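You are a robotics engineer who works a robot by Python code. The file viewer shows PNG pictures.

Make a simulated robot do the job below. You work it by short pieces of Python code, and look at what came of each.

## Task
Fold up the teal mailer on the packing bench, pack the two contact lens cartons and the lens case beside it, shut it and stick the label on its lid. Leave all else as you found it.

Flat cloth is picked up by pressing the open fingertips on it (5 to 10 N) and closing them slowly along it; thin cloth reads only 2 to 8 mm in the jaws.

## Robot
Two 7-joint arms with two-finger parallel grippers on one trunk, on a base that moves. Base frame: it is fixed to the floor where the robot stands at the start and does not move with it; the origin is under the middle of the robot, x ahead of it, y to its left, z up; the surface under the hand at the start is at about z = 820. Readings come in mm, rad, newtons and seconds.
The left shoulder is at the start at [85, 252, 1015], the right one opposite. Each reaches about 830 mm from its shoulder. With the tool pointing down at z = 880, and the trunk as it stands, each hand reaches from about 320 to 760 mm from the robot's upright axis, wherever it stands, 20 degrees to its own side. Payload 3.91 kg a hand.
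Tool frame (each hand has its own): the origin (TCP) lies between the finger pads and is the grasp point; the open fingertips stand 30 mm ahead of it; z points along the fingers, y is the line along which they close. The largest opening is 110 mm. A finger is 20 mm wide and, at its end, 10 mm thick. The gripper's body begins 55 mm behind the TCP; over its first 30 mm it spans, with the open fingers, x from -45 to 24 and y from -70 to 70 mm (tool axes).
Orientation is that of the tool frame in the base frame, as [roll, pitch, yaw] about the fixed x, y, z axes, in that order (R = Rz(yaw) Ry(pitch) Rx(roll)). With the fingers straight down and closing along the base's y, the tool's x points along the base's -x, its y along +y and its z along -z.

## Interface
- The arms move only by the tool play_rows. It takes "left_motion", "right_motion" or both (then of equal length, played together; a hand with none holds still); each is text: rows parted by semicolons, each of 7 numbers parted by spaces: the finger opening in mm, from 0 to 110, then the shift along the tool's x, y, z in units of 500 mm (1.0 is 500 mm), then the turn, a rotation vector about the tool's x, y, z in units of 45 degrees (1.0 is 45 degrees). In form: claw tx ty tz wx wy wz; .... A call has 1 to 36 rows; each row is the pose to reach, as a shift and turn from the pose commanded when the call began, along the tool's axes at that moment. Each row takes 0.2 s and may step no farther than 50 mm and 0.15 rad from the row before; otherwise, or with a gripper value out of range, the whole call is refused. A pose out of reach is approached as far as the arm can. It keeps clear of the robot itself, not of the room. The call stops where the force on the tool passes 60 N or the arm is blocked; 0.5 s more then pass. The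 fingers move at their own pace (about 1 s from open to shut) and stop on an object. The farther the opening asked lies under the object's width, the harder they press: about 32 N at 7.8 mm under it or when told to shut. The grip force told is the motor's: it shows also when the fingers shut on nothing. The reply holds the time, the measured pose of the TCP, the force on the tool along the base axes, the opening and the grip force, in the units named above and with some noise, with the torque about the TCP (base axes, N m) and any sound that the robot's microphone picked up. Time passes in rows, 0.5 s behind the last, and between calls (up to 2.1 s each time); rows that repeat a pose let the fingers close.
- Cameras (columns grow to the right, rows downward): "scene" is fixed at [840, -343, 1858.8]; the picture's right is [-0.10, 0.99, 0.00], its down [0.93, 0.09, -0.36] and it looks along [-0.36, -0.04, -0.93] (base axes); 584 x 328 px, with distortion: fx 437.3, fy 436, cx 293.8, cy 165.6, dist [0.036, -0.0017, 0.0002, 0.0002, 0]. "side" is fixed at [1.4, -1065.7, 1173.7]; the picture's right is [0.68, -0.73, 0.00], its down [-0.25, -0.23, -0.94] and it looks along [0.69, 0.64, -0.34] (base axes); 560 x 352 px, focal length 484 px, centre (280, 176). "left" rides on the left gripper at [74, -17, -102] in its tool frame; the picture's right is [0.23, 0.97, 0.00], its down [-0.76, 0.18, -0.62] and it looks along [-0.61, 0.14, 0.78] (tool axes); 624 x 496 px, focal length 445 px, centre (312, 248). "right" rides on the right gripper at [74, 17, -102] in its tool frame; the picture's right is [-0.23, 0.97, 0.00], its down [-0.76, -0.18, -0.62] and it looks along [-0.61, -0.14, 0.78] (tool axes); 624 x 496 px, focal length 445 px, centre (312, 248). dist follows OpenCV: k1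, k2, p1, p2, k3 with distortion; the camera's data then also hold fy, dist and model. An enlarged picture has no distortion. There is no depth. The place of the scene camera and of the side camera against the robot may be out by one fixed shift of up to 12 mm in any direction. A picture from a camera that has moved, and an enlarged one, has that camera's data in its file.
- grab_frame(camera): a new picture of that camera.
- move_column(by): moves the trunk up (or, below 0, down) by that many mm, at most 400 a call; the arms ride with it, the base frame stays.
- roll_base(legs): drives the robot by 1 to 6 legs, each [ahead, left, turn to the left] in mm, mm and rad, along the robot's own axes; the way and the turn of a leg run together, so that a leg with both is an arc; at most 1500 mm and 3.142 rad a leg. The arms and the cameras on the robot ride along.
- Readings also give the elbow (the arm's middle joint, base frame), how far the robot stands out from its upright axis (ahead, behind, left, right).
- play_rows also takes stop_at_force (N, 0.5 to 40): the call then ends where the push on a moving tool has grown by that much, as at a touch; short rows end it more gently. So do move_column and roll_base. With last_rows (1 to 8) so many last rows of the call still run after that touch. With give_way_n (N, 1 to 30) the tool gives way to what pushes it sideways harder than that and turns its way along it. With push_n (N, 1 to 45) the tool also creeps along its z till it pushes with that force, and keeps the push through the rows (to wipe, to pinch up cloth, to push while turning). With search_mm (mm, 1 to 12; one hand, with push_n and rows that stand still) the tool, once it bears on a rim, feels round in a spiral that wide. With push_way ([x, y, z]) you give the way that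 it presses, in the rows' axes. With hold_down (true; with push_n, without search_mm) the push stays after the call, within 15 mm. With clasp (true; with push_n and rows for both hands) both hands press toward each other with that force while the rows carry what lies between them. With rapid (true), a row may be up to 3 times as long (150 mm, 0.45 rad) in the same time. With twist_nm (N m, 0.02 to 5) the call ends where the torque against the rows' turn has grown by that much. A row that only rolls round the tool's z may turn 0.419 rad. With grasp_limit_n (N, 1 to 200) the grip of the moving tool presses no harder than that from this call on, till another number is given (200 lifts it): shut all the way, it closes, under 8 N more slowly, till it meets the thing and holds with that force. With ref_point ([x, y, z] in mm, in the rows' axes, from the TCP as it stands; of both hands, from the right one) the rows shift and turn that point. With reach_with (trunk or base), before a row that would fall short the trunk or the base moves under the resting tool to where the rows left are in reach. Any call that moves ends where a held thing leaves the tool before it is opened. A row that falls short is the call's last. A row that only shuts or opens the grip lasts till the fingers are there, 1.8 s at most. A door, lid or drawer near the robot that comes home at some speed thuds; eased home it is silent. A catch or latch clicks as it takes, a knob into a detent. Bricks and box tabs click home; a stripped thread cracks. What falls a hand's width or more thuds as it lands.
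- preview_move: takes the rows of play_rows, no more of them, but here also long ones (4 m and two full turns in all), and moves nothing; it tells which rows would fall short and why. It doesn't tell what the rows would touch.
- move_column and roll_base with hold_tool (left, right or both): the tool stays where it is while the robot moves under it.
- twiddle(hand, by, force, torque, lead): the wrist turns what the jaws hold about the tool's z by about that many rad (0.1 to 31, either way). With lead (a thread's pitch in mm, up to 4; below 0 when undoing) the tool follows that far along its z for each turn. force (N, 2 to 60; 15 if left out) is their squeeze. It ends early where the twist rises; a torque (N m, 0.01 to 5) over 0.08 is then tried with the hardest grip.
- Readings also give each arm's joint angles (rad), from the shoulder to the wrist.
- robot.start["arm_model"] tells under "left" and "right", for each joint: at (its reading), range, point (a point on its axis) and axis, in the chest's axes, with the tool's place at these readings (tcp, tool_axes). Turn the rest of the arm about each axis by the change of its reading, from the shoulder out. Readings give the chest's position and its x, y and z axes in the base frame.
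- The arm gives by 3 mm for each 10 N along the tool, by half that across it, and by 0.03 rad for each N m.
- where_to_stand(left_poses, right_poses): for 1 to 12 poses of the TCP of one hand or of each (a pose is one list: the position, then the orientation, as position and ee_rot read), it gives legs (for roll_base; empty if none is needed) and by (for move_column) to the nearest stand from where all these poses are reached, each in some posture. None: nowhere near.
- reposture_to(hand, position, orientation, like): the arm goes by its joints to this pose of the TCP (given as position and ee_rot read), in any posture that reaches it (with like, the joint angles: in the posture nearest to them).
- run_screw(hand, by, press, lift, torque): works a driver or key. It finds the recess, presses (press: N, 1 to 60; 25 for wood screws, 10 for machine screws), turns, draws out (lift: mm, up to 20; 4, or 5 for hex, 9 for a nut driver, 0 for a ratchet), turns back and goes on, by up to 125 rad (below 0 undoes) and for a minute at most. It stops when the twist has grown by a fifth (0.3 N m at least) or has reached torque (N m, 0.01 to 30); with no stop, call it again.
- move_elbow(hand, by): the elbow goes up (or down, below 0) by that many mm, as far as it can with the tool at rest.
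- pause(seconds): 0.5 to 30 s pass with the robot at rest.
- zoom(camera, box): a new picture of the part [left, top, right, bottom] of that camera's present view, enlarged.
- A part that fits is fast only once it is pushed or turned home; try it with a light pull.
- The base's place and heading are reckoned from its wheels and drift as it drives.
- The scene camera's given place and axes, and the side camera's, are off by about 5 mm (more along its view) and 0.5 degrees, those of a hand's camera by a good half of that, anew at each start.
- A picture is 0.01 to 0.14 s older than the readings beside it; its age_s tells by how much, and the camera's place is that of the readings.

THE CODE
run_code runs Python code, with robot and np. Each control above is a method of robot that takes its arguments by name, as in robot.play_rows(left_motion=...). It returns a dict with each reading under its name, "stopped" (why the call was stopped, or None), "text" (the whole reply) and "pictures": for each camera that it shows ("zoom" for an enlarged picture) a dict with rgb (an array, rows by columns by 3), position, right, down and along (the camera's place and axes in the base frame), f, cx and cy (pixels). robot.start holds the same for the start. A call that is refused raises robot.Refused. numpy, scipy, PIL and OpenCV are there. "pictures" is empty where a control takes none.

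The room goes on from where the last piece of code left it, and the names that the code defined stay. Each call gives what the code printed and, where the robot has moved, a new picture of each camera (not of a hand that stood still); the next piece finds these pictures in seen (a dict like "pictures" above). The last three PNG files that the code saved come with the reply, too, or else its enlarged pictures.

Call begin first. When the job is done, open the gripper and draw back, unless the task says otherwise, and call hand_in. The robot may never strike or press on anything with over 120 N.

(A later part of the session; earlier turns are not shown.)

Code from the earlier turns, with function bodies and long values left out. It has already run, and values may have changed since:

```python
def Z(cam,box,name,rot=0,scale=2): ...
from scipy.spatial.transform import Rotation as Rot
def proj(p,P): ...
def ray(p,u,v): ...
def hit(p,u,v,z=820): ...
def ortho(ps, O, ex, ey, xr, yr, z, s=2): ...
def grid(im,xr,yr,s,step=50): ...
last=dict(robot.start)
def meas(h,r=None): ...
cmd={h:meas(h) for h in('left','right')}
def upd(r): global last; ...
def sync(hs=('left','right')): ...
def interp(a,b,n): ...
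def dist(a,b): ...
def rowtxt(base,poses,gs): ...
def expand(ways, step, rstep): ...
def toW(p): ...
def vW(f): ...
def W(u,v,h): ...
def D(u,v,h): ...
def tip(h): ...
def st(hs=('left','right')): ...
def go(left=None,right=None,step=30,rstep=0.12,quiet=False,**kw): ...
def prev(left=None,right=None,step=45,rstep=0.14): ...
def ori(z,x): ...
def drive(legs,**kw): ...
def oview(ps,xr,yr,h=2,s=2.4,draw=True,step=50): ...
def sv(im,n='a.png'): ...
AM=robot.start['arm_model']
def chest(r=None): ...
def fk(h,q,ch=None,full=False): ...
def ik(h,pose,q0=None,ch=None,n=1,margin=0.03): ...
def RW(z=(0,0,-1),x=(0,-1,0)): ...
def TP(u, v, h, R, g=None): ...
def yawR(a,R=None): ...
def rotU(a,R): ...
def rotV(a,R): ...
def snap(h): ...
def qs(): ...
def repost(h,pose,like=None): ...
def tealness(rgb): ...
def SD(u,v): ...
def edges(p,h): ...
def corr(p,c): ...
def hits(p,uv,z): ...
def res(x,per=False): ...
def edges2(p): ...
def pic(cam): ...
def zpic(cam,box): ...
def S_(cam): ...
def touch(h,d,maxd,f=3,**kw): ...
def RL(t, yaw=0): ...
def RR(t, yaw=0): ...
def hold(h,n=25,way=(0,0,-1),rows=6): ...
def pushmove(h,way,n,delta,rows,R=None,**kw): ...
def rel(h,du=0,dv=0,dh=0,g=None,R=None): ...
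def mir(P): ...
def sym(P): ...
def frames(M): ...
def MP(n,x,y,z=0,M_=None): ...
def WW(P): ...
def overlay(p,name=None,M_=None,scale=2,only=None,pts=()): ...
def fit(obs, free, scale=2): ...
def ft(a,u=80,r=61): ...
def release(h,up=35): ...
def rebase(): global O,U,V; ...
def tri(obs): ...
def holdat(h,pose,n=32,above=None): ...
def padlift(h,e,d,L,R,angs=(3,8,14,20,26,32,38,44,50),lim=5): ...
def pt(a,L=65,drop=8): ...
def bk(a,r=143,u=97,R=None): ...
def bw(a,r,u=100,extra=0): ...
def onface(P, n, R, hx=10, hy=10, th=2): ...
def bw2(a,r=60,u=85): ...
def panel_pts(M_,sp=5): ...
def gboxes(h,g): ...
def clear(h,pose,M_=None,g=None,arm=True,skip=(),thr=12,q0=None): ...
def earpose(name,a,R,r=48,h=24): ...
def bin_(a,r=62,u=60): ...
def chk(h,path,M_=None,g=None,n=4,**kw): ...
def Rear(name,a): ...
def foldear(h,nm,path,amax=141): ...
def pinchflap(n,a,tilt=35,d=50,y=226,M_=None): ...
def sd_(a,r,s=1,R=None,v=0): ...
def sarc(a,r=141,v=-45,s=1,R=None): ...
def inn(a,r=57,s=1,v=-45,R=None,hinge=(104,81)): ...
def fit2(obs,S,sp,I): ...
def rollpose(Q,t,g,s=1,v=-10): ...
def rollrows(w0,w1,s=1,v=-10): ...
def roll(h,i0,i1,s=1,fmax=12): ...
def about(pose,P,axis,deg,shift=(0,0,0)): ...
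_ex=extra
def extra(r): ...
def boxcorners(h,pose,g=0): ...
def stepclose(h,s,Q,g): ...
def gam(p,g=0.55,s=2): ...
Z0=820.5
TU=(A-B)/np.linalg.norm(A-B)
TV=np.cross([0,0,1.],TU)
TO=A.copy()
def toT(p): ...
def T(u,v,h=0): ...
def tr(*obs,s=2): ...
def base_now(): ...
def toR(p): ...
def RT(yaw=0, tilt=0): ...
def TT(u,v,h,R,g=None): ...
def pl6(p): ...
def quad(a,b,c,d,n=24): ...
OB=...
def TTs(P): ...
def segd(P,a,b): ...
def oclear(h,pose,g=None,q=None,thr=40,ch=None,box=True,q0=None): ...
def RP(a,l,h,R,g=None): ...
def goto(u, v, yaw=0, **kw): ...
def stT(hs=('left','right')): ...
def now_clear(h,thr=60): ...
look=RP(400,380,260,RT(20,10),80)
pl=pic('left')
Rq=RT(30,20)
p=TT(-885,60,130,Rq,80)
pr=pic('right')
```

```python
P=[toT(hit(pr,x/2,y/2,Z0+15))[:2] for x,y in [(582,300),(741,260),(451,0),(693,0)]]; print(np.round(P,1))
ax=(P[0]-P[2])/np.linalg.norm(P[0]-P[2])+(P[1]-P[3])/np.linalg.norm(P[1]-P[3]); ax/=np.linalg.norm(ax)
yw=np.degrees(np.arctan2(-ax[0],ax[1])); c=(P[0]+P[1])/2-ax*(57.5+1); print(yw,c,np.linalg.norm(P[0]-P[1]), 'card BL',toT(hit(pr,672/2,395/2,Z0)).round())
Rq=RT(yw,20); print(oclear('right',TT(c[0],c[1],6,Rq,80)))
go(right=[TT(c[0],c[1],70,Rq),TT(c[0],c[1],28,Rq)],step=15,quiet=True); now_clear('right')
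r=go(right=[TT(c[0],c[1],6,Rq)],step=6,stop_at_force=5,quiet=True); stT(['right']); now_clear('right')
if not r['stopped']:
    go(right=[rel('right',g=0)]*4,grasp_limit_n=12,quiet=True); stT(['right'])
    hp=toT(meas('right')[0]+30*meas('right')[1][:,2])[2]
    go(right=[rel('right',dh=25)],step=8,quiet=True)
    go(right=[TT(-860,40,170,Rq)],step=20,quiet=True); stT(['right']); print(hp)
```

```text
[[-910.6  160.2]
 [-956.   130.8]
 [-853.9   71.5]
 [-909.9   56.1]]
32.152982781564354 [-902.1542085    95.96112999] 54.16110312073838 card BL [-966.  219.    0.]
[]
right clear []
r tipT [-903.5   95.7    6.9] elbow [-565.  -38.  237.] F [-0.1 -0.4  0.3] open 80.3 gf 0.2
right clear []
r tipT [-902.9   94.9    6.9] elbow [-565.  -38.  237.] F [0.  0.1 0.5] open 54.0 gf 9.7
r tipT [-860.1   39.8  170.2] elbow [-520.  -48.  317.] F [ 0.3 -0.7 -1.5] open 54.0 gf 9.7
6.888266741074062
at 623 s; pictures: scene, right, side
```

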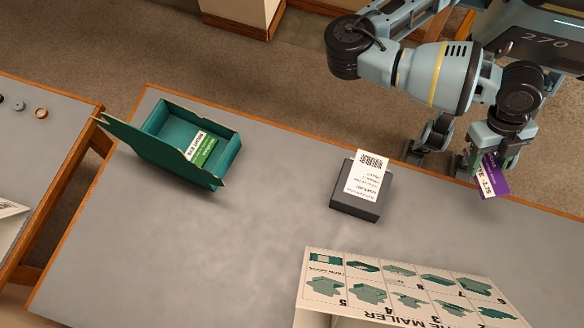

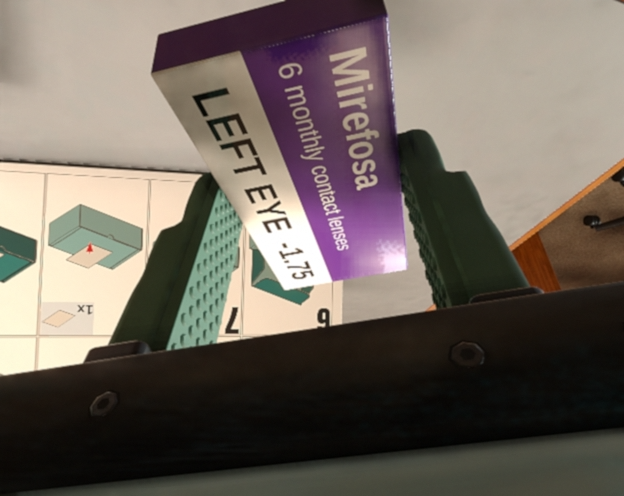

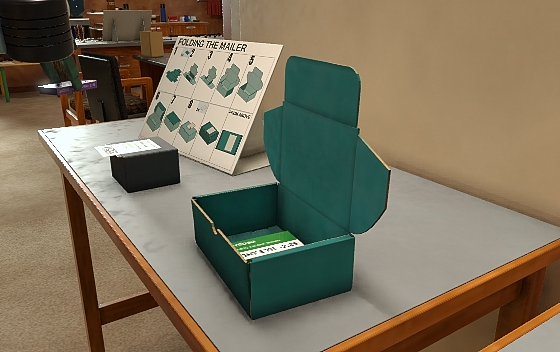

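```python
OB['wall']=np.vstack([quad((300,625,0),(-1280,625,0),(-1280,625,700),(300,625,700),90),quad((-1280,625,0),(-1280,900,0),(-1280,900,700),(-1280,625,700),40)])
b,hd=base_now(); cp=np.array(last['chest position']); ca=np.array(last['chest axes'])
def chest_at(u,v,yaw):
    h2=np.arctan2(TV[1],TV[0])+np.radians(yaw); Rz=Rot.from_euler('z',h2-hd).as_matrix()
    return (T(u,v)+Rz@(cp-b), (Rz@ca.T))
```

```text
at 623 s; pictures: none, as the robot has not moved
```

```python
print(np.abs(chest()[1]-ca.T).max())
q0=np.array([1.7,0.4,-1.4,1.7,-1.8,1.6,-1.9]); res=[]
for u in (-1400,-1450,-1500):
  for v in (80,140,200,260):
    for yw in (-90,-78):
      for t in (15,30):
        ch=chest_at(u,v,yw); p=TT(-820,532,6,RT(-74,t),50)
        s=ik('left',p[:2],q0=q0,ch=ch)
        if not s: continue
        c=oclear('left',p,q=s[0][0],ch=ch,thr=150,box=False)
        d={}
        for x in c: d.setdefault((x[1] if x[1] in('fore','upper') else 'hand',x[2]),x[0])
        arm=min([x for kk,x in d.items() if kk[0]!='hand'] or [150])
        res.append((arm,u,v,yw,t,toT(s[0][1]).round().tolist(),c[:4]))
for r_ in sorted(res,key=lambda x:-x[0])[:12]: print(r_)
```

```text
0.0
(48, -1500, 140, -78, 15, [-1178.0, 490.0, 268.0], [(32, 'body', 'wall'), (48, 'fore', 'wall'), (64, 'finB', 'foot'), (65, 'upper', 'wall')])
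(30, -1500, 80, -78, 30, [-1230.0, 525.0, 245.0], [(30, 'upper', 'wall'), (34, 'fore', 'wall'), (38, 'body', 'wall'), (62, 'finB', 'foot')])
(24, -1500, 80, -90, 15, [-1180.0, 531.0, 261.0], [(24, 'upper', 'wall'), (28, 'fore', 'wall'), (32, 'body', 'wall'), (64, 'finB', 'foot')])
(23, -1450, 80, -78, 15, [-1181.0, 532.0, 257.0], [(23, 'upper', 'wall'), (27, 'fore', 'wall'), (32, 'body', 'wall'), (64, 'finB', 'foot')])
(8, -1500, 200, -78, 15, [-1179.0, 547.0, 262.0], [(8, 'upper', 'wall'), (12, 'fore', 'wall'), (32, 'body', 'wall'), (64, 'finB', 'foot')])
(-18, -1500, 80, -90, 30, [-1221.0, 573.0, 254.0], [(-18, 'upper', 'wall'), (-14, 'fore', 'wall'), (38, 'body', 'wall'), (62, 'finB', 'foot')])
(-18, -1500, 140, -78, 30, [-1222.0, 573.0, 243.0], [(-18, 'upper', 'wall'), (-14, 'fore', 'wall'), (38, 'body', 'wall'), (62, 'finB', 'foot')])
(-19, -1450, 80, -78, 30, [-1222.0, 574.0, 244.0], [(-19, 'upper', 'wall'), (-15, 'fore', 'wall'), (38, 'body', 'wall'), (62, 'finB', 'foot')])
(-24, -1450, 80, -90, 15, [-1174.0, 579.0, 263.0], [(-24, 'upper', 'wall'), (-20, 'fore', 'wall'), (32, 'body', 'wall'), (64, 'finB', 'foot')])
(-25, -1400, 80, -78, 15, [-1175.0, 580.0, 254.0], [(-25, 'upper', 'wall'), (-21, 'fore', 'wall'), (32, 'body', 'wall'), (64, 'finB', 'foot')])
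(-26, -1450, 140, -78, 15, [-1174.0, 582.0, 253.0], [(-26, 'upper', 'wall'), (-22, 'fore', 'wall'), (32, 'body', 'wall'), (64, 'finB', 'foot')])
(-27, -1500, 140, -90, 15, [-1174.0, 582.0, 258.0], [(-27, 'upper', 'wall'), (-23, 'fore', 'wall'), (32, 'body', 'wall'), (64, 'finB', 'foot')])
at 623 s; pictures: none, as the robot has not moved
```

```python
res=[]
for u in (-1400,-1440,-1480):
  for v in (-60,-20,20,60,100):
    for yw in (-80,-70,-60):
      for t in (15,25):
        ch=chest_at(u,v,yw); p=TT(-820,532,6,RT(-74,t),50)
        s=ik('left',p[:2],q0=q0,ch=ch)
        if not s: continue
        c=oclear('left',p,q=s[0][0],ch=ch,thr=150,box=False)
        arm=min([x[0] for x in c if x[1] in('fore','upper')] or [150])
        res.append((arm,u,v,yw,t,toT(s[0][1]).round().tolist(),s[0][0].round(2).tolist(),[x for x in c if x[1] in('fore','upper')][:3]))
for r_ in sorted(res,key=lambda x:-x[0])[:10]: print(r_)
print(AM['left']['range'])
```

```text
(64, -1440, -60, -80, 25, [-1207.0, 442.0, 255.0], [1.67, 0.73, -1.31, 0.8, -1.86, 1.0, -2.95], [(64, 'fore', 'card'), (64, 'fore', 'wall'), (113, 'upper', 'wall')])
(62, -1400, 20, -60, 25, [-1211.0, 457.0, 251.0], [1.73, 0.18, -1.36, 0.65, -1.97, 1.02, -2.89], [(62, 'fore', 'wall'), (70, 'fore', 'card'), (98, 'upper', 'wall')])
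(62, -1480, -20, -80, 25, [-1206.0, 438.0, 256.0], [1.71, 0.55, -1.3, 0.61, -1.88, 1.0, -2.97], [(62, 'fore', 'card'), (64, 'fore', 'wall'), (115, 'fore', 'strut')])
(60, -1400, -60, -70, 25, [-1204.0, 435.0, 262.0], [1.75, 0.53, -1.46, 0.75, -1.78, 0.97, -2.97], [(60, 'fore', 'card'), (64, 'fore', 'wall'), (115, 'fore', 'strut')])
(60, -1440, 100, -60, 25, [-1211.0, 468.0, 258.0], [1.75, -0.06, -1.37, 0.43, -1.99, 1.01, -2.85], [(60, 'fore', 'wall'), (73, 'fore', 'card'), (87, 'upper', 'wall')])
(60, -1480, 60, -70, 25, [-1203.0, 435.0, 267.0], [1.8, 0.1, -1.56, 0.31, -1.7, 0.94, -2.97], [(60, 'fore', 'card'), (64, 'fore', 'wall'), (115, 'fore', 'strut')])
(59, -1400, -60, -80, 25, [-1212.0, 476.0, 258.0], [1.64, 0.89, -1.33, 1.08, -1.89, 1.0, -2.81], [(59, 'fore', 'wall'), (75, 'fore', 'card'), (79, 'upper', 'wall')])
(59, -1440, 20, -70, 25, [-1213.0, 476.0, 251.0], [1.72, 0.38, -1.35, 0.74, -1.97, 1.03, -2.82], [(59, 'fore', 'wall'), (76, 'fore', 'card'), (79, 'upper', 'wall')])
(58, -1400, -20, -70, 25, [-1214.0, 479.0, 249.0], [1.69, 0.56, -1.34, 0.93, -1.96, 1.04, -2.81], [(58, 'fore', 'wall'), (76, 'fore', 'card'), (76, 'upper', 'wall')])
(57, -1440, -20, -80, 25, [-1214.0, 487.0, 254.0], [1.66, 0.75, -1.33, 0.97, -1.93, 1.02, -2.78], [(57, 'fore', 'wall'), (68, 'upper', 'wall'), (77, 'fore', 'card')])
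[[-1.15192, 2.96706], [-0.40143, 2.56563], [-2.56563, 2.56563], [0.03491, 2.51327], [-2.86234, 2.86234], [-2.00713, 2.00713], [-3.00197, 3.00197]]
at 623 s; pictures: none, as the robot has not moved
```

```python
p2=zpic('scene',[390,80,560,200]); sv(gam(p2,0.6,2),'a.png')
p3=zpic('side',[20,100,260,352]); sv(gam(p3,0.7,2),'b.png')
pl=pic('left')
```

```text
at 623 s; pictures: a.png, b.png
```

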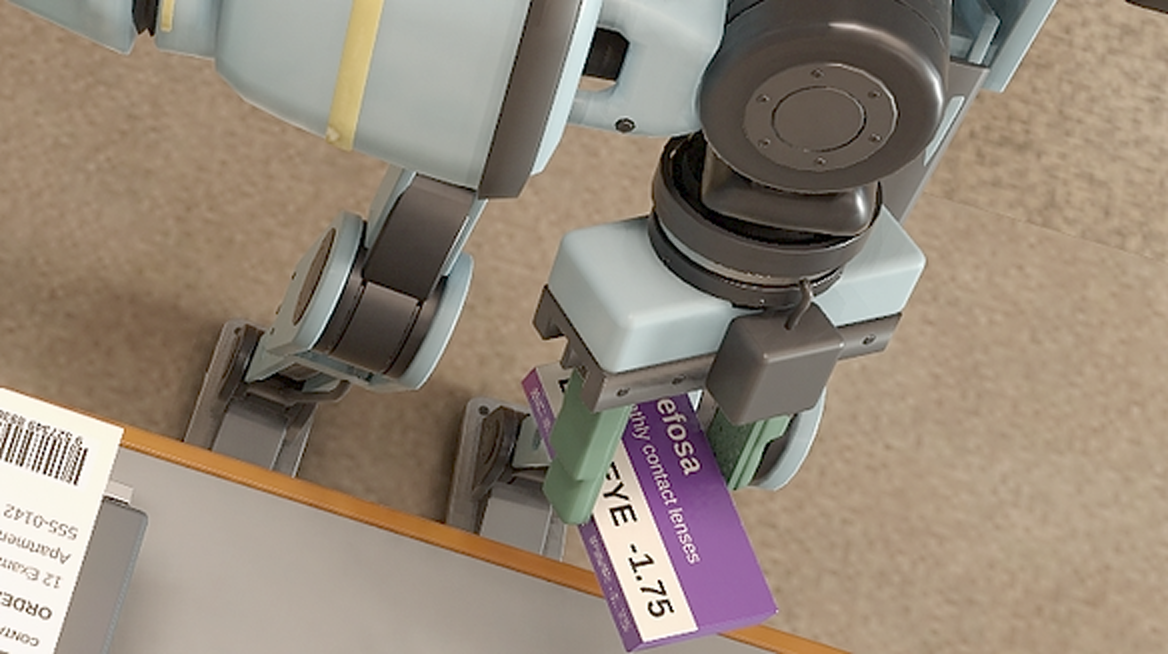

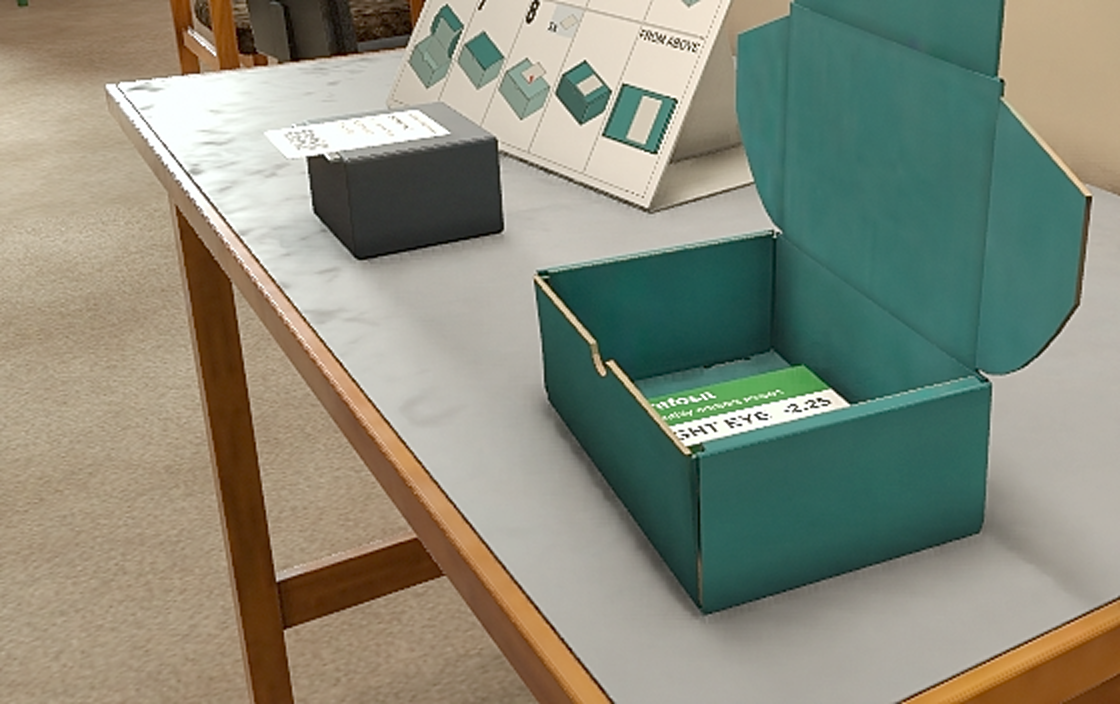

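```python
print('heel',toR(hit(p2,224/2,321/2,15)).round(),toR(hit(p2,468/2,398/2,15)).round())
go(right=[RP(390,-180,200,RT(20,20))],quiet=True); stT()
goto(-1560,-390,0); goto(-1560,-390,-75); stT(); print(last['stands out'])
goto(-1540,0,-75); stT()
```

```text
heel [-105. -148. -806.] [-101.   61. -806.]
l tipT [-1257.4   -63.5   261.5] elbow [-1513.  -218.   412.] F [-1.2  0.2 -0.1] open 80.0 gf 0.2
r tipT [-780.     0.8  200.9] elbow [-454. -105.  338.] F [ 1.   0.  -0.8] open 54.0 gf 10.1
None [] base T [-1558.  -395.     0.] yaw 0.7 t 630.2
None [] base T [-1563.  -391.     0.] yaw -77.1 t 634.1
l tipT [-1309.9   -24.7   261.7] elbow [-1518.   191.   411.] F [-0.1  0.5  0.2] open 80.0 gf 0.0
r tipT [-1144.5  -476.9   200.3] elbow [-1178.  -816.   339.] F [0.4 0.1 0.2] open 54.0 gf 9.3
[409.0, 283.0, 622.0, 575.0]
None [] base T [-1538.     4.     0.] yaw -74.8 t 638.5
l tipT [-1302.1   375.7   262.1] elbow [-1518.   584.   410.] F [0.8 0.7 0.2] open 80.0 gf 0.0
r tipT [-1118.    -69.2   201.1] elbow [-1137.  -411.   339.] F [-0.2  0.1  0.6] open 54.0 gf 9.8
at 638 s; pictures: scene, right, left, side
```

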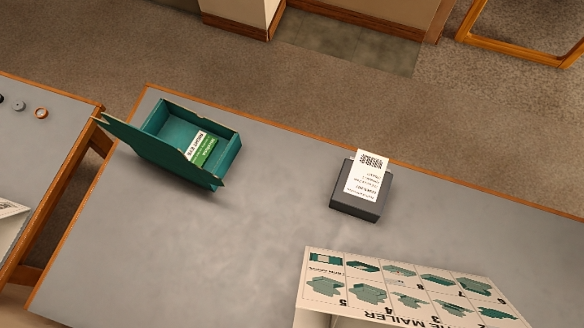

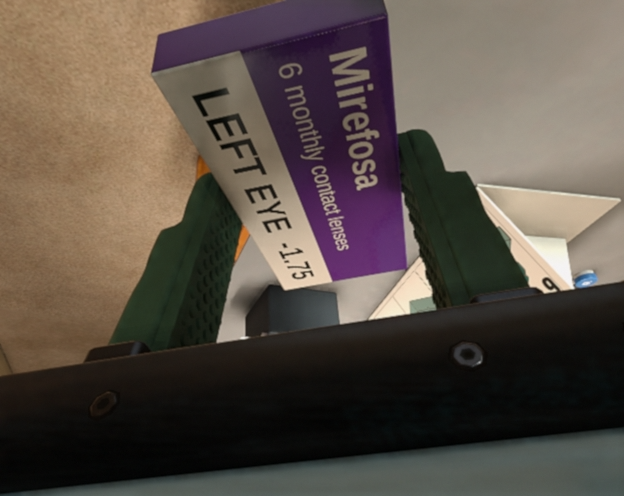

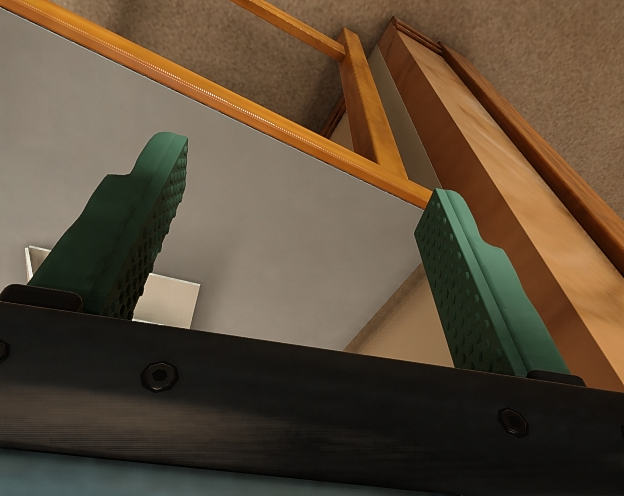

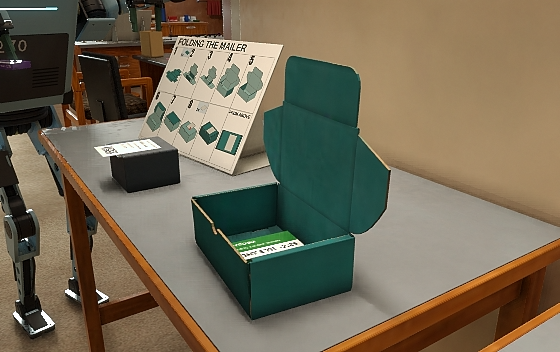

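```python
pl=pic('left'); pr=pic('right'); ps=pic('side')
print('cardBL',toT(hit(pl,27,246,Z0)).round(),toT(hit(pr,478,185,Z0)).round(),'footBL',toT(hit(pl,200,284,Z0)).round(),toT(hit(pr,620,199,Z0)).round())
print('left edge',[toT(hit(pl,x,y,Z0)).round() for x,y in [(60,30),(400,196)]],'back edge',[toT(hit(pl,x,y,Z0)).round() for x,y in [(345,350),(420,263)]])
print('wall corner',[toT(hit(pl,x,y,0)).round() for x,y in [(393,16),(441,42)]],'case',toT(hit(pr,586,279,Z0+18)).round())
print('toes',[toT(hit(ps,x,y,0)).round() for x,y in [(31,338),(55,328),(108,301)]],'leg',toT(hit(ps,97,352,0)).round())
sv(gam(pl,0.9,2),'a.png')
```

```text
cardBL [-951.  202.    0.] [-952.  207.    0.] footBL [-984.  392.    0.] [-984.  393.    0.]
left edge [array([-1200.,   200.,     0.]), array([-1198.,   534.,     0.])] back edge [array([-957.,  610.,    0.]), array([-1133.,   607.,     0.])]
wall corner [array([-1259.,   632.,  -820.]), array([-1266.,   774.,  -820.])] case [-841.  499.   18.]
toes [array([-1434.,  -117.,  -820.]), array([-1448.,   -32.,  -820.]), array([-1518.,   187.,  -820.])] leg [-1219.    67.  -820.]
at 638 s; pictures: a.png
```

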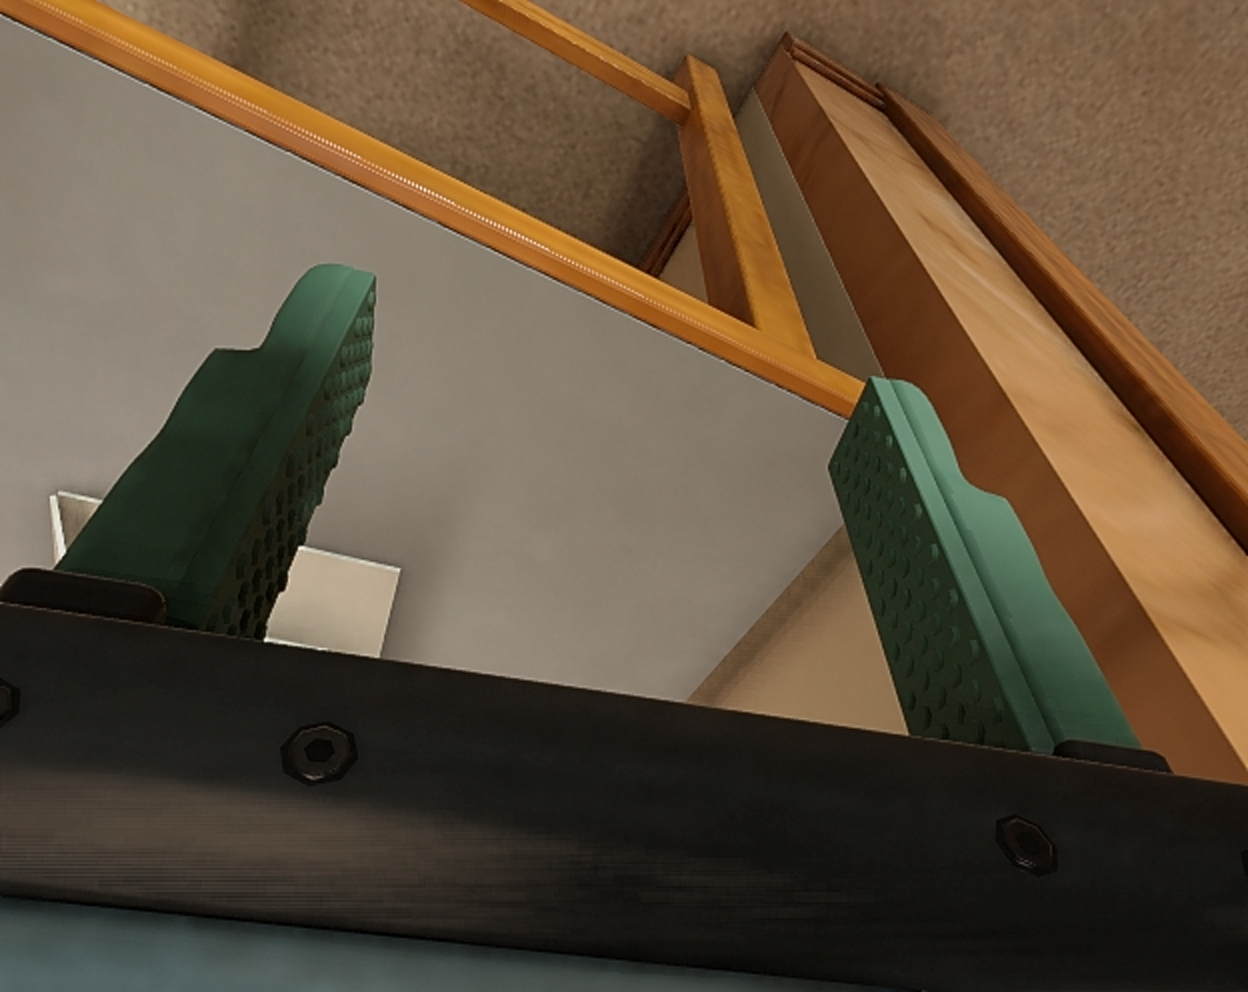

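```python
TO0=TO.copy(); TO=TO0+15*TU-11*TV
OB['wall']=np.vstack([quad((300,632,0),(-1280,632,0),(-1280,632,700),(300,632,700),90),quad((-1280,632,0),(-1290,900,0),(-1290,900,700),(-1280,632,700),40)])
goto(-1455,0,-75); stT()
Rc=RT(-64,25)
path=[TT(-1130,440,200,RT(-66,12),50),TT(-1040,475,160,RT(-64,20)),TT(-950,500,120,Rc),TT(-870,518,90,Rc),TT(-830,528,50,Rc),TT(-830,528,6,Rc)]
q=None; cur=cmd['left']
for w in path:
    for p in interp(cur,w[:2],3):
        s=ik('left',p,q0=q)
        if not s: print('noIK'); continue
        q=s[0][0]; print(toT(p[0]).round(),toT(s[0][1]).round(),q[[3,6]].round(2),oclear('left',p,g=50,q=q,thr=70,box=False))
    cur=w[:2]
prev(left=path)
```

```text
stopped in leg 1: the robot was blocked (the scanner: something stands in the base's way); the commanded pose is now the measured one ['stops so far: 2, the hardest at 76 N', "stopped in leg 1: the robot was blocked (the scanner: something stands in the base's way); the commanded pose is now the measured one"] base T [-1485.     2.     0.] yaw -74.6 t 642.7
l tipT [-1245.8   377.7   260.3] elbow [-1465.   584.   412.] F [ 0.1 -0.3 -0.3] open 80.0 gf 0.0
r tipT [-1062.8   -68.7   200.8] elbow [-1082.  -409.   338.] F [-0.9  0.3 -0.6] open 54.0 gf 9.1
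[-1209.   398.   270.] [-1456.   585.   403.] [ 2.26 -2.06] []
[-1172.   418.   250.] [-1446.   585.   397.] [ 2.19 -2.07] [(68, 'fore', 'wall')]
[-1136.   437.   229.] [-1433.   584.   392.] [ 2.11 -2.07] [(56, 'fore', 'wall')]
[-1107.   448.   216.] [-1418.   581.   390.] [ 2.04 -2.09] [(47, 'fore', 'wall')]
[-1078.   459.   202.] [-1403.   578.   387.] [ 1.96 -2.1 ] [(39, 'fore', 'wall'), (64, 'upper', 'wall'), (69, 'body', 'card')]
[-1049.   471.   188.] [-1386.   573.   384.] [ 1.87 -2.1 ] [(33, 'fore', 'wall'), (52, 'upper', 'wall'), (60, 'body', 'card')]
[-1020.   478.   175.] [-1367.   566.   380.] [ 1.77 -2.13] [(28, 'fore', 'wall'), (39, 'upper', 'wall'), (54, 'body', 'card')]
[-991.  486.  161.] [-1346.   558.   374.] [ 1.66 -2.15] [(26, 'fore', 'wall'), (30, 'upper', 'wall'), (48, 'body', 'card')]
[-961.  494.  147.] [-1325.   547.   367.] [ 1.54 -2.19] [(26, 'upper', 'wall'), (28, 'fore', 'wall'), (49, 'body', 'card'), (63, 'fore', 'card')]
[-935.  500.  137.] [-1303.   534.   361.] [ 1.4  -2.25] [(31, 'upper', 'wall'), (35, 'fore', 'wall'), (56, 'body', 'card'), (57, 'fore', 'card')]
[-908.  506.  127.] [-1281.   517.   353.] [ 1.24 -2.33] [(45, 'upper', 'wall'), (49, 'fore', 'wall'), (55, 'fore', 'card'), (62, 'body', 'card')]
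[-881.  512.  117.] [-1257.   496.   342.] [ 1.05 -2.42] [(54, 'fore', 'card'), (63, 'body', 'wall'), (66, 'upper', 'wall'), (68, 'body', 'card'), (70, 'fore', 'wall')]
[-868.  516.  104.] [-1244.   483.   331.] [ 0.94 -2.48] [(53, 'fore', 'card'), (60, 'body', 'wall')]
[-855.  519.   91.] [-1230.   465.   319.] [ 0.8  -2.56] [(49, 'fore', 'card'), (57, 'body', 'wall')]
[-841.  522.   77.] [-1214.   441.   305.] [ 0.61 -2.67] [(45, 'fore', 'card'), (53, 'body', 'wall')]
[-841.  522.   63.] [-1212.   436.   296.] [ 0.58 -2.68] [(44, 'fore', 'card'), (53, 'body', 'wall'), (68, 'tipB', 'foot')]
[-841.  522.   48.] [-1209.   430.   287.] [ 0.53 -2.7 ] [(44, 'fore', 'card'), (53, 'body', 'wall'), (63, 'tipB', 'foot'), (68, 'cam', 'strut')]
[-841.  522.   33.] [-1206.   422.   277.] [ 0.48 -2.73] [(44, 'fore', 'card'), (53, 'body', 'wall'), (59, 'finB', 'foot'), (62, 'cam', 'strut')]
15 rows: every row is in reach
at 643 s; pictures: scene, right, left, side
```

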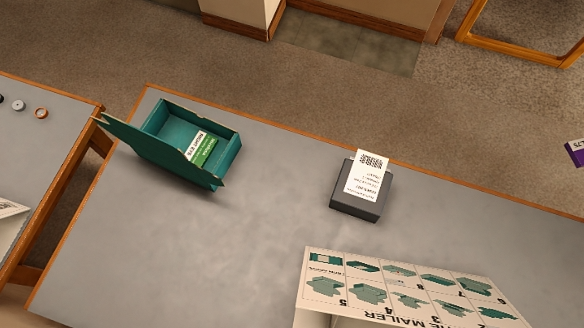

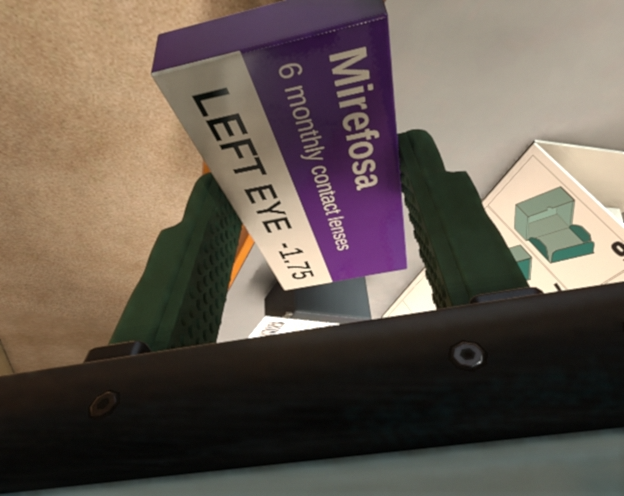

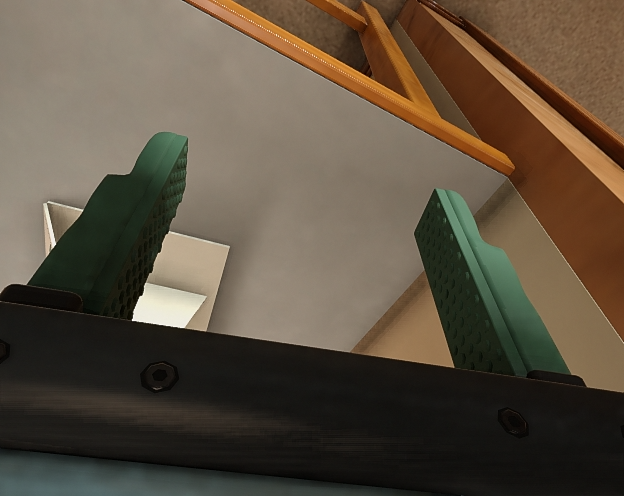

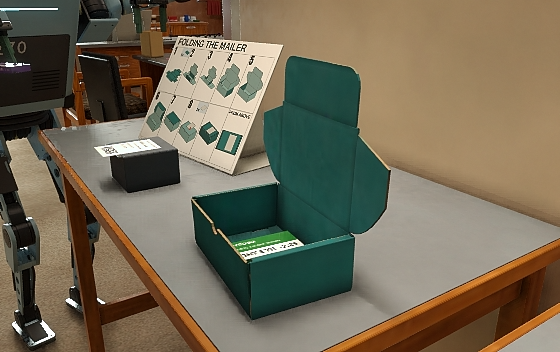

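```python
def extra(r):
    e=_ex(r); return [a for a in (e or []) if not a.startswith('stops so far')]
r=upd(robot.move_elbow(hand='left',by=70.)); print(r['stopped'],extra(r)); stT(['left']); qs()
def walk(h,path,n=2,minc=18,g=None,thr=60,**kw):
    for w in path:
        for p in interp(cmd[h],w[:2],n):
            pp=p+((w[2],) if len(w)>2 else ())
            s=ik(h,p)
            c=oclear(h,pp,q=s[0][0],thr=thr) if s else []
            if c and c[0][0]<minc: print('would be close',c); return False
            r=go(**{h:[pp]},quiet=True,**kw)
            pm,Rm=meas(h); print(toT(pm+30*Rm[:,2]).round(),'elbow',toT(last[h+'_elbow']).round(),np.round(last[h+'_force'],1),oclear(h,meas(h),g=last[h+'_opening'],q=np.array(last[h+'_joint angles']),thr=thr)[:3])
            if r['stopped']: return False
    return True
walk('left',path[:3],n=2,step=20)
pl=pic('left'); sv(gam(pl,0.9,2),'a.png')
```

```text
None ['left hand out of reach, approached as far as the arm can: row 1']
l tipT [-1245.9   377.8   260.4] elbow [-1476.   576.   443.] F [ 0.1 -0.4 -0.4] open 80.0 gf 0.1
l [2.93, 1.197, -2.058, 2.325, -1.079, 1.648, -2.087] elbow [-1310.   254.   443.]
r [1.976, 0.941, -1.244, 2.456, -1.665, 1.635, -1.99] elbow [-793. -674.  339.]
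[-1187.   409.   231.] elbow [-1455.   586.   412.] [0.  0.7 0.4] []
[-1131.   440.   200.] elbow [-1431.   585.   402.] [-1.   0.  -0.8] [(56, 'fore', 'wall')]
[-1086.   457.   181.] elbow [-1407.   578.   399.] [-0.3 -0.4 -0.9] [(43, 'fore', 'wall')]
[-1041.   473.   162.] elbow [-1391.   570.   393.] [-0.9 -0.5 -0.9] [(33, 'fore', 'wall'), (51, 'upper', 'wall'), (59, 'body', 'card')]
[-995.  486.  140.] elbow [-1354.   561.   389.] [0.6 0.1 0.5] [(27, 'fore', 'wall'), (32, 'upper', 'wall'), (50, 'body', 'card')]
[-949.  499.  121.] elbow [-1323.   545.   378.] [ 0.1 -0.7  1. ] [(26, 'upper', 'wall'), (28, 'fore', 'wall'), (48, 'body', 'card')]
at 651 s; pictures: scene, left, side, a.png
```

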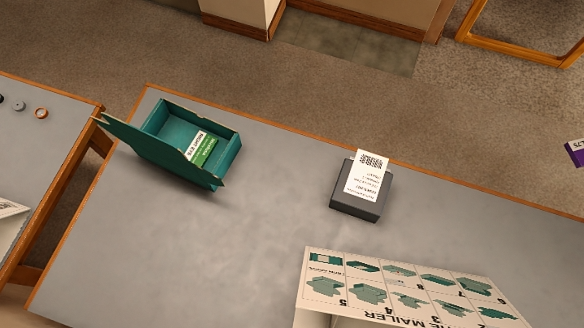

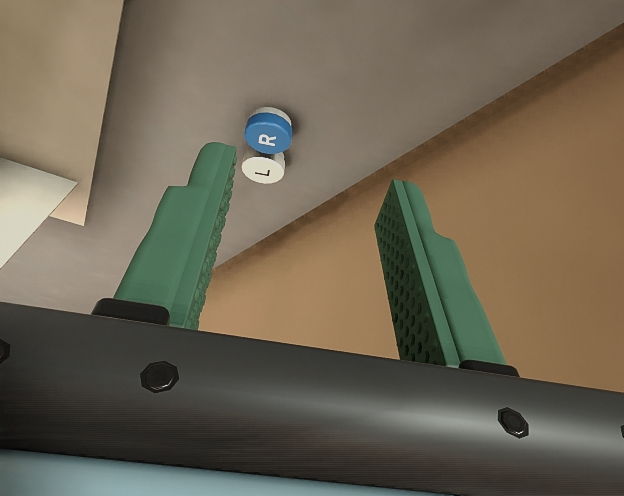

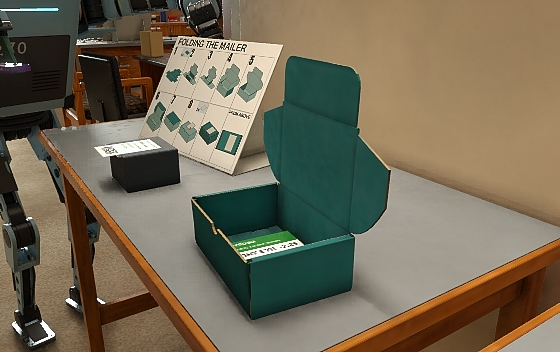

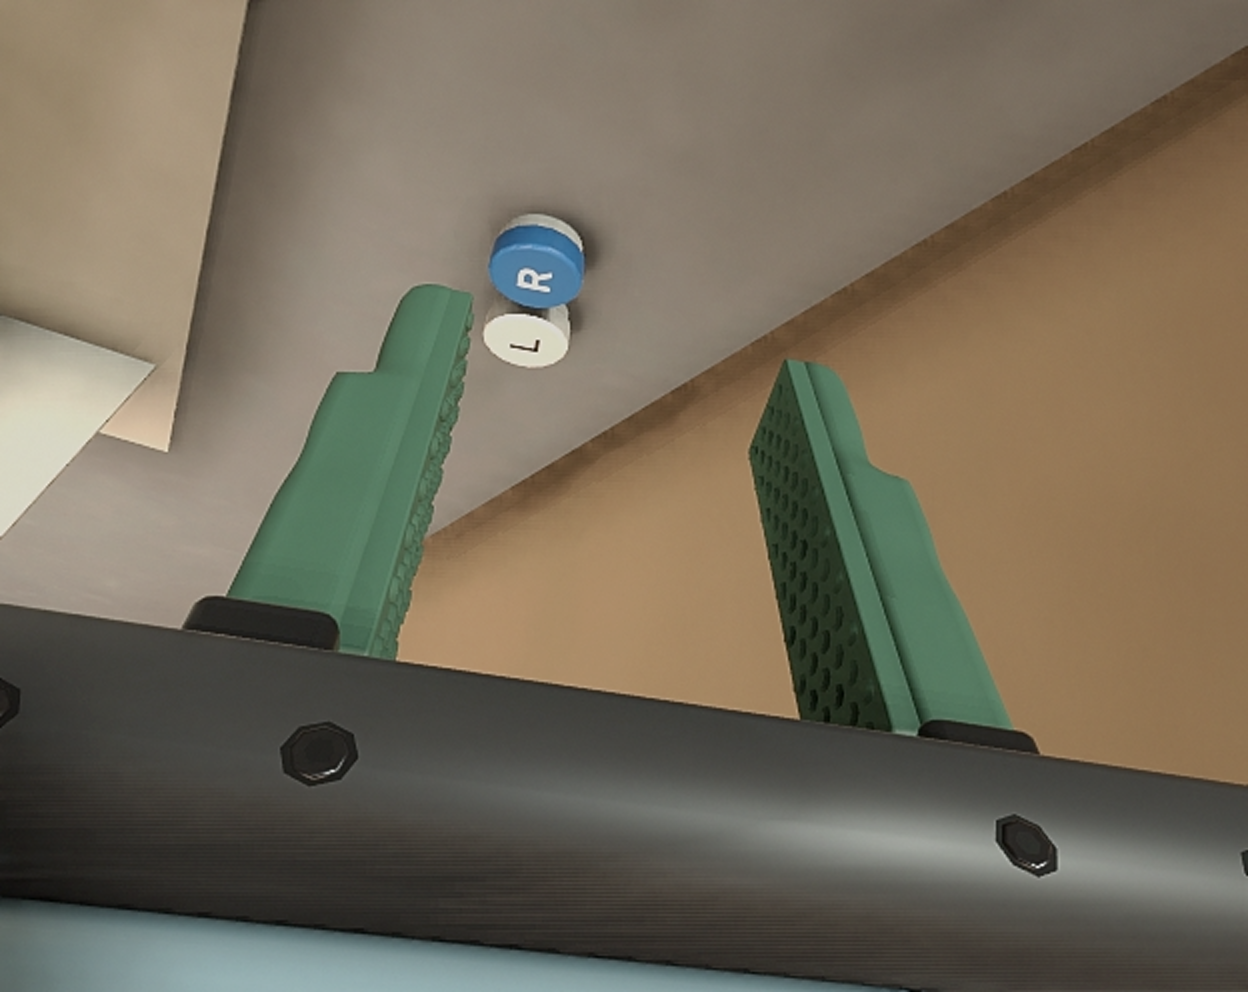

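```python
pa=pl
for z in (16,20): print(z,toT(hit(pa,536/2,276/2,Z0+z)).round(1),toT(hit(pa,526/2,340/2,Z0+z)).round(1))
walk('left',[TT(-870,510,75,Rc)],n=2,step=20)
pb=pic('left'); sv(gam(pb,0.9,2),'a.png')
```

```text
16 [-847.3  529.3   16. ] [-815.7  545.6   16. ]
20 [-851.5  527.2   20. ] [-820.6  543.1   20. ]
[-910.  504.  101.] elbow [-1290.   525.   364.] [-0.6  0.1  0.3] [(37, 'upper', 'wall'), (41, 'fore', 'wall'), (50, 'fore', 'card')]
[-870.  510.   77.] elbow [-1252.   494.   344.] [-0.1  0.8  0.1] [(43, 'fore', 'card')]
at 653 s; pictures: scene, left, side, a.png
```

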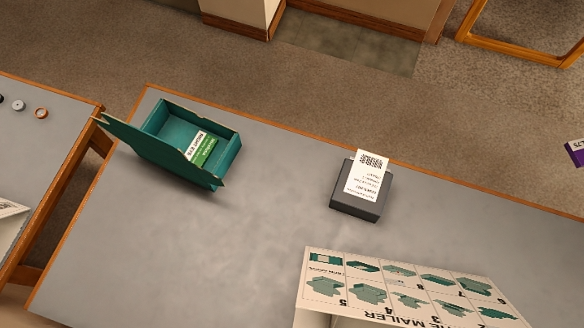

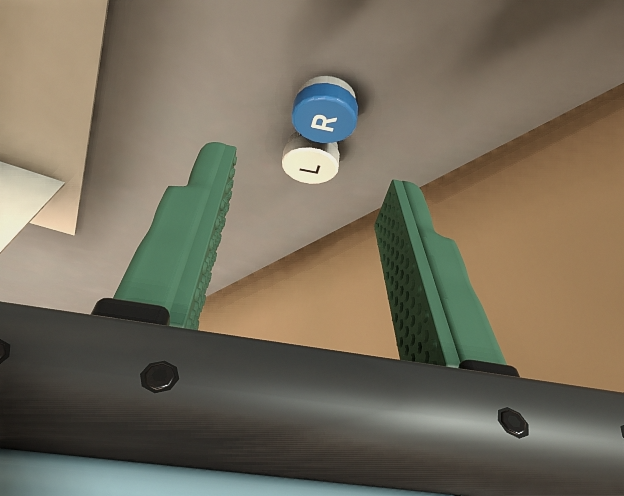

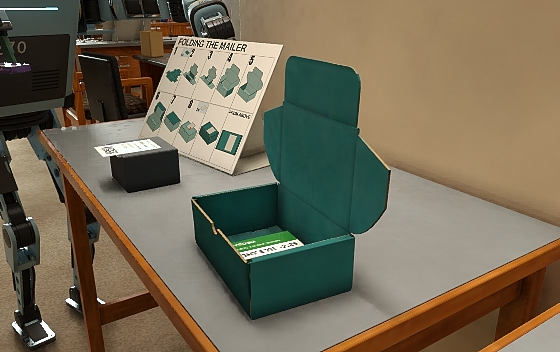

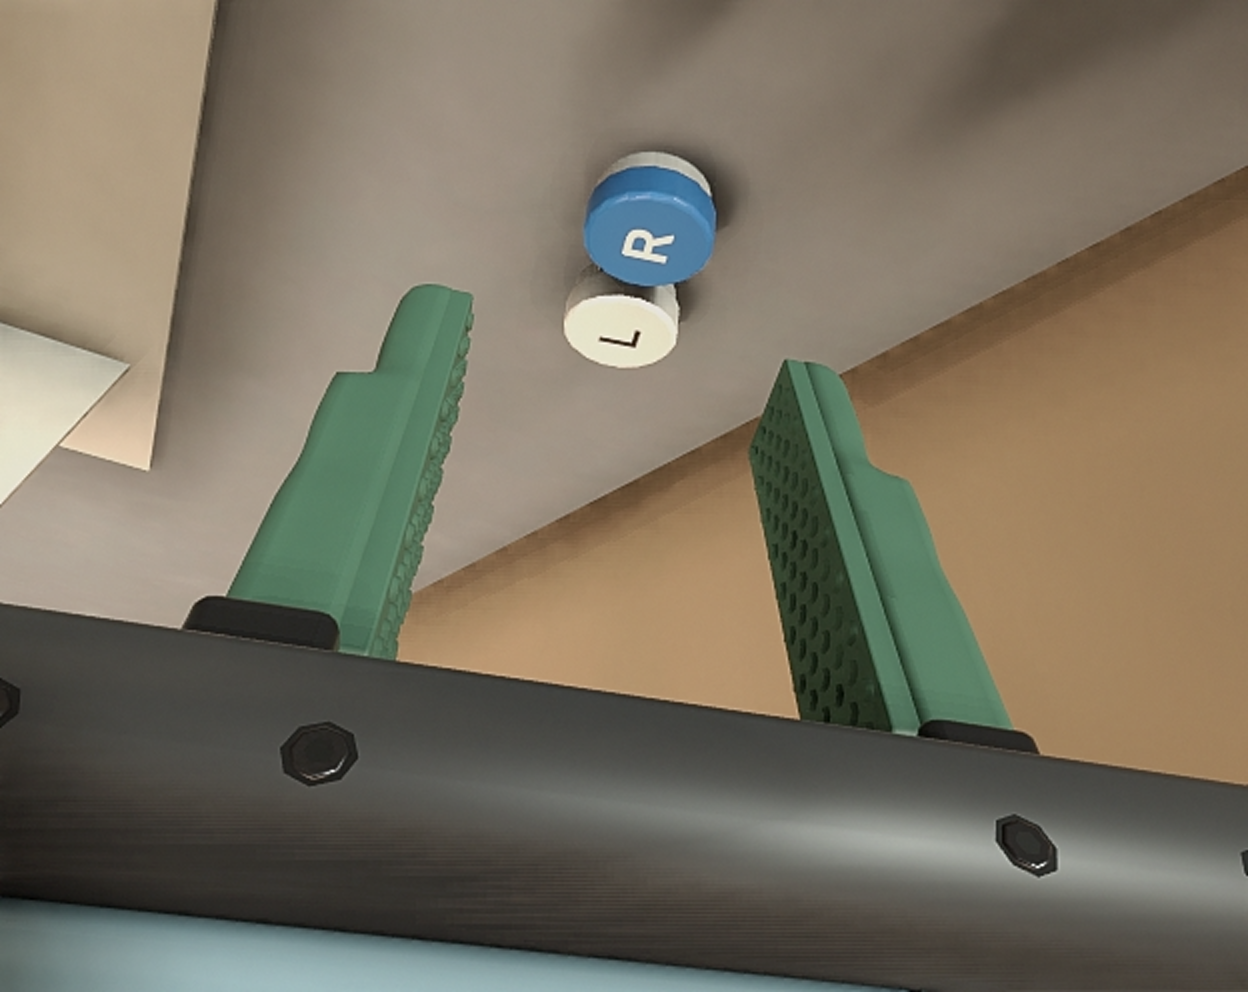

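```python
for z in (14,17,20):
    a,b_=toT(hit(pb,650/2,241/2,Z0+z)),toT(hit(pb,621/2,331/2,Z0+z)); w=np.linalg.norm(hit(pb,586/2,235/2,Z0+z)-hit(pb,714/2,245/2,Z0+z))
    print(z,a.round(1),b_.round(1),'dia',w.round(1),'yaw',np.degrees(np.arctan2(-(b_-a)[0],(b_-a)[1])).round(1))
print('base near edge',toT(hit(pb,657/2,152/2,Z0)).round(1))
print(toT(tr((pa,536,276),(pb,650,241))).round(1))
```

```text
14 [-844.   531.1   14. ] [-812.   547.4   14. ] dia 30.4 yaw -63.0
17 [-846.6  529.3   17. ] [-815.3  545.2   17. ] dia 29.8 yaw -63.0
20 [-849.3  527.4   20. ] [-818.6  543.    20. ] dia 29.2 yaw -63.0
base near edge [-855.   522.6    0. ]
[-843.   531.7   12.4]
at 653 s; pictures: none, as the robot has not moved
```

```python
ok=walk('left',[TT(-845,529.5,45,Rc)],n=2,step=15)
if ok:
    r=go(left=[TT(-841,531.5,6.5,Rc)],step=5,stop_at_force=4,quiet=True); stT(['left']); now_clear('left')
    sv(gam(pic('left'),0.9,1.5),'a.png')
    if not r['stopped']:
        go(left=[rel('left',g=0)]*4,grasp_limit_n=12,quiet=True); stT(['left'])
        hc=toT(meas('left')[0]+30*meas('left')[1][:,2])[2]
        go(left=[rel('left',dh=35)],step=8,quiet=True); stT(['left']); print(hc)
```

```text
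[-858.  518.   60.] elbow [-1239.   481.   330.] [ 0.   0.8 -0.7] [(51, 'fore', 'card')]
[-846.  531.   45.] elbow [-1228.   464.   314.] [ 0.3 -0.3  0.2] [(51, 'body', 'wall'), (53, 'fore', 'card')]
l tipT [-841.6  531.4    7.4] elbow [-1219.   446.   288.] F [0.2 0.6 0.5] open 50.1 gf 0.2
left clear [(50, 'body', 'wall'), (57, 'fore', 'card')]
l tipT [-841.6  531.6    7.5] elbow [-1219.   446.   288.] F [ 0.5 -0.2  0. ] open 30.2 gf 9.0
l tipT [-839.9  531.6   42.8] elbow [-1224.   455.   310.] F [ 0.5 -1.1  0.2] open 30.2 gf 9.8
7.493990168670507
at 661 s; pictures: scene, left, side, a.png
```

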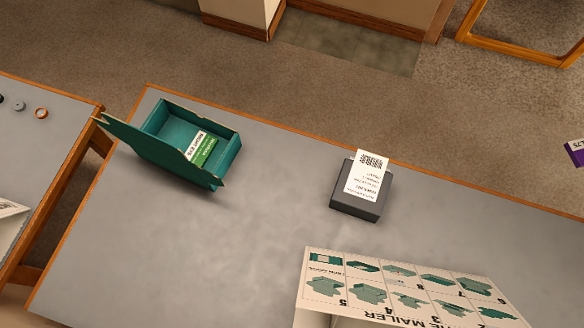

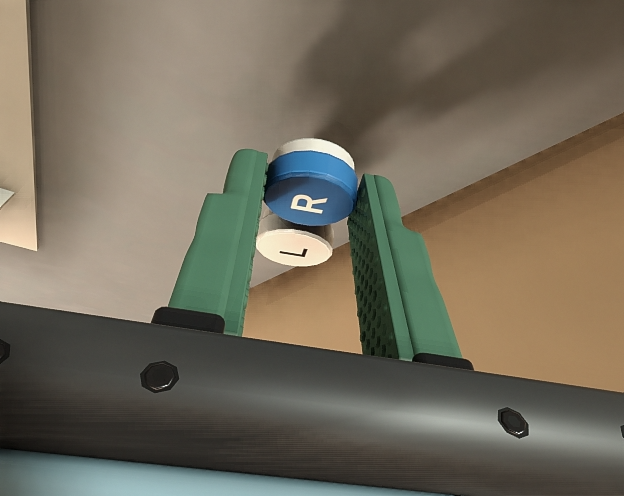

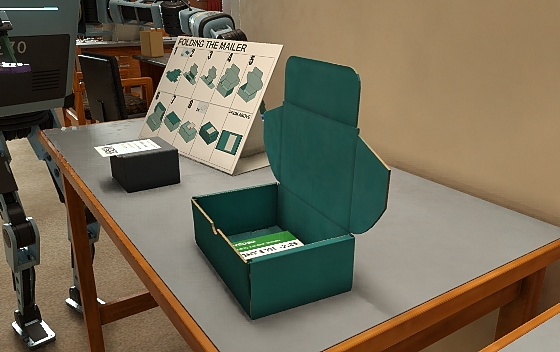

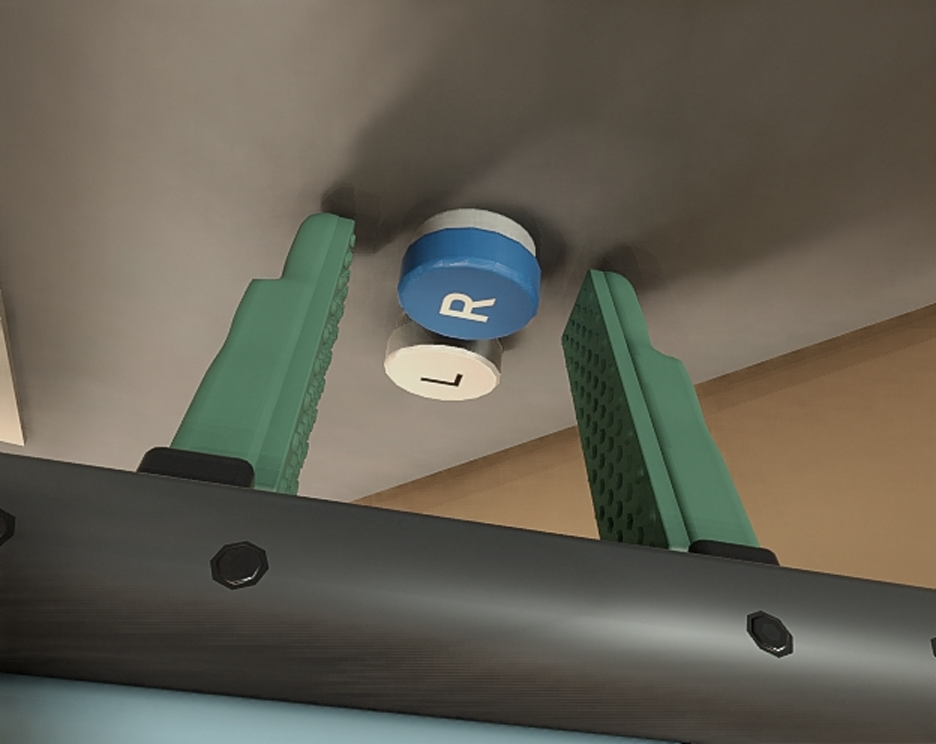

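```python
ok=walk('left',[TT(-870,512,80,Rc),TT(-950,495,120,Rc),TT(-1040,465,160,RT(-64,20)),TT(-1130,430,200,RT(-66,15)),TT(-1210,370,230,RT(-72,12))],n=2,step=20)
if ok:
    goto(-1560,-20,-75); goto(-1560,-400,-75); goto(-1560,-400,0); stT(); print(last['stands out'])
```

```text
[-856.  522.   63.] elbow [-1237.   481.   332.] [ 0.   0.1 -0.5] [(52, 'fore', 'card'), (59, 'body', 'wall')]
[-872.  511.   82.] elbow [-1254.   495.   345.] [ 0.3 -0.4  0.4] [(46, 'fore', 'card')]
[-912.  501.  102.] elbow [-1290.   526.   369.] [-0.5 -0.5  0.5] [(37, 'upper', 'wall'), (41, 'fore', 'wall'), (50, 'fore', 'card')]
[-950.  493.  122.] elbow [-1322.   546.   380.] [-0.5  0.5  0.1] [(26, 'upper', 'wall'), (29, 'fore', 'wall'), (43, 'body', 'card')]
[-994.  479.  141.] elbow [-1351.   558.   386.] [-0.1  0.   0.5] [(28, 'fore', 'wall'), (32, 'upper', 'wall'), (42, 'body', 'card')]
[-1039.   464.   160.] elbow [-1381.   570.   394.] [-0.7 -0.8  0.4] [(34, 'fore', 'wall'), (49, 'upper', 'wall'), (50, 'body', 'card')]
[-1084.   447.   181.] elbow [-1411.   580.   395.] [-0.4 -0.6  0.6] [(46, 'fore', 'wall')]
[-1131.   430.   202.] elbow [-1434.   584.   403.] [ 0.9 -0.8  0.9] []
[-1169.   399.   216.] elbow [-1446.   586.   406.] [-0.6 -0.2  0.5] []
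[-1209.   369.   232.] elbow [-1455.   584.   412.] [ 0.6 -0.4 -1. ] []
None [] base T [-1563.   -19.     0.] yaw -74.5 t 676.4
None [] base T [-1559.  -398.     0.] yaw -74.8 t 681.8
None [] base T [-1560.  -400.     0.] yaw -0.1 t 685.2
l tipT [-1839.7   -38.6   230.3] elbow [-2110.  -224.   412.] F [0.3 0.5 0. ] open 30.2 gf 9.9
r tipT [-1378.9   -12.    199.9] elbow [-1055.  -120.   336.] F [-0.2  0.5 -0.5] open 54.0 gf 9.6
[408.0, 285.0, 619.0, 576.0]
at 685 s; pictures: scene, right, left, side
```

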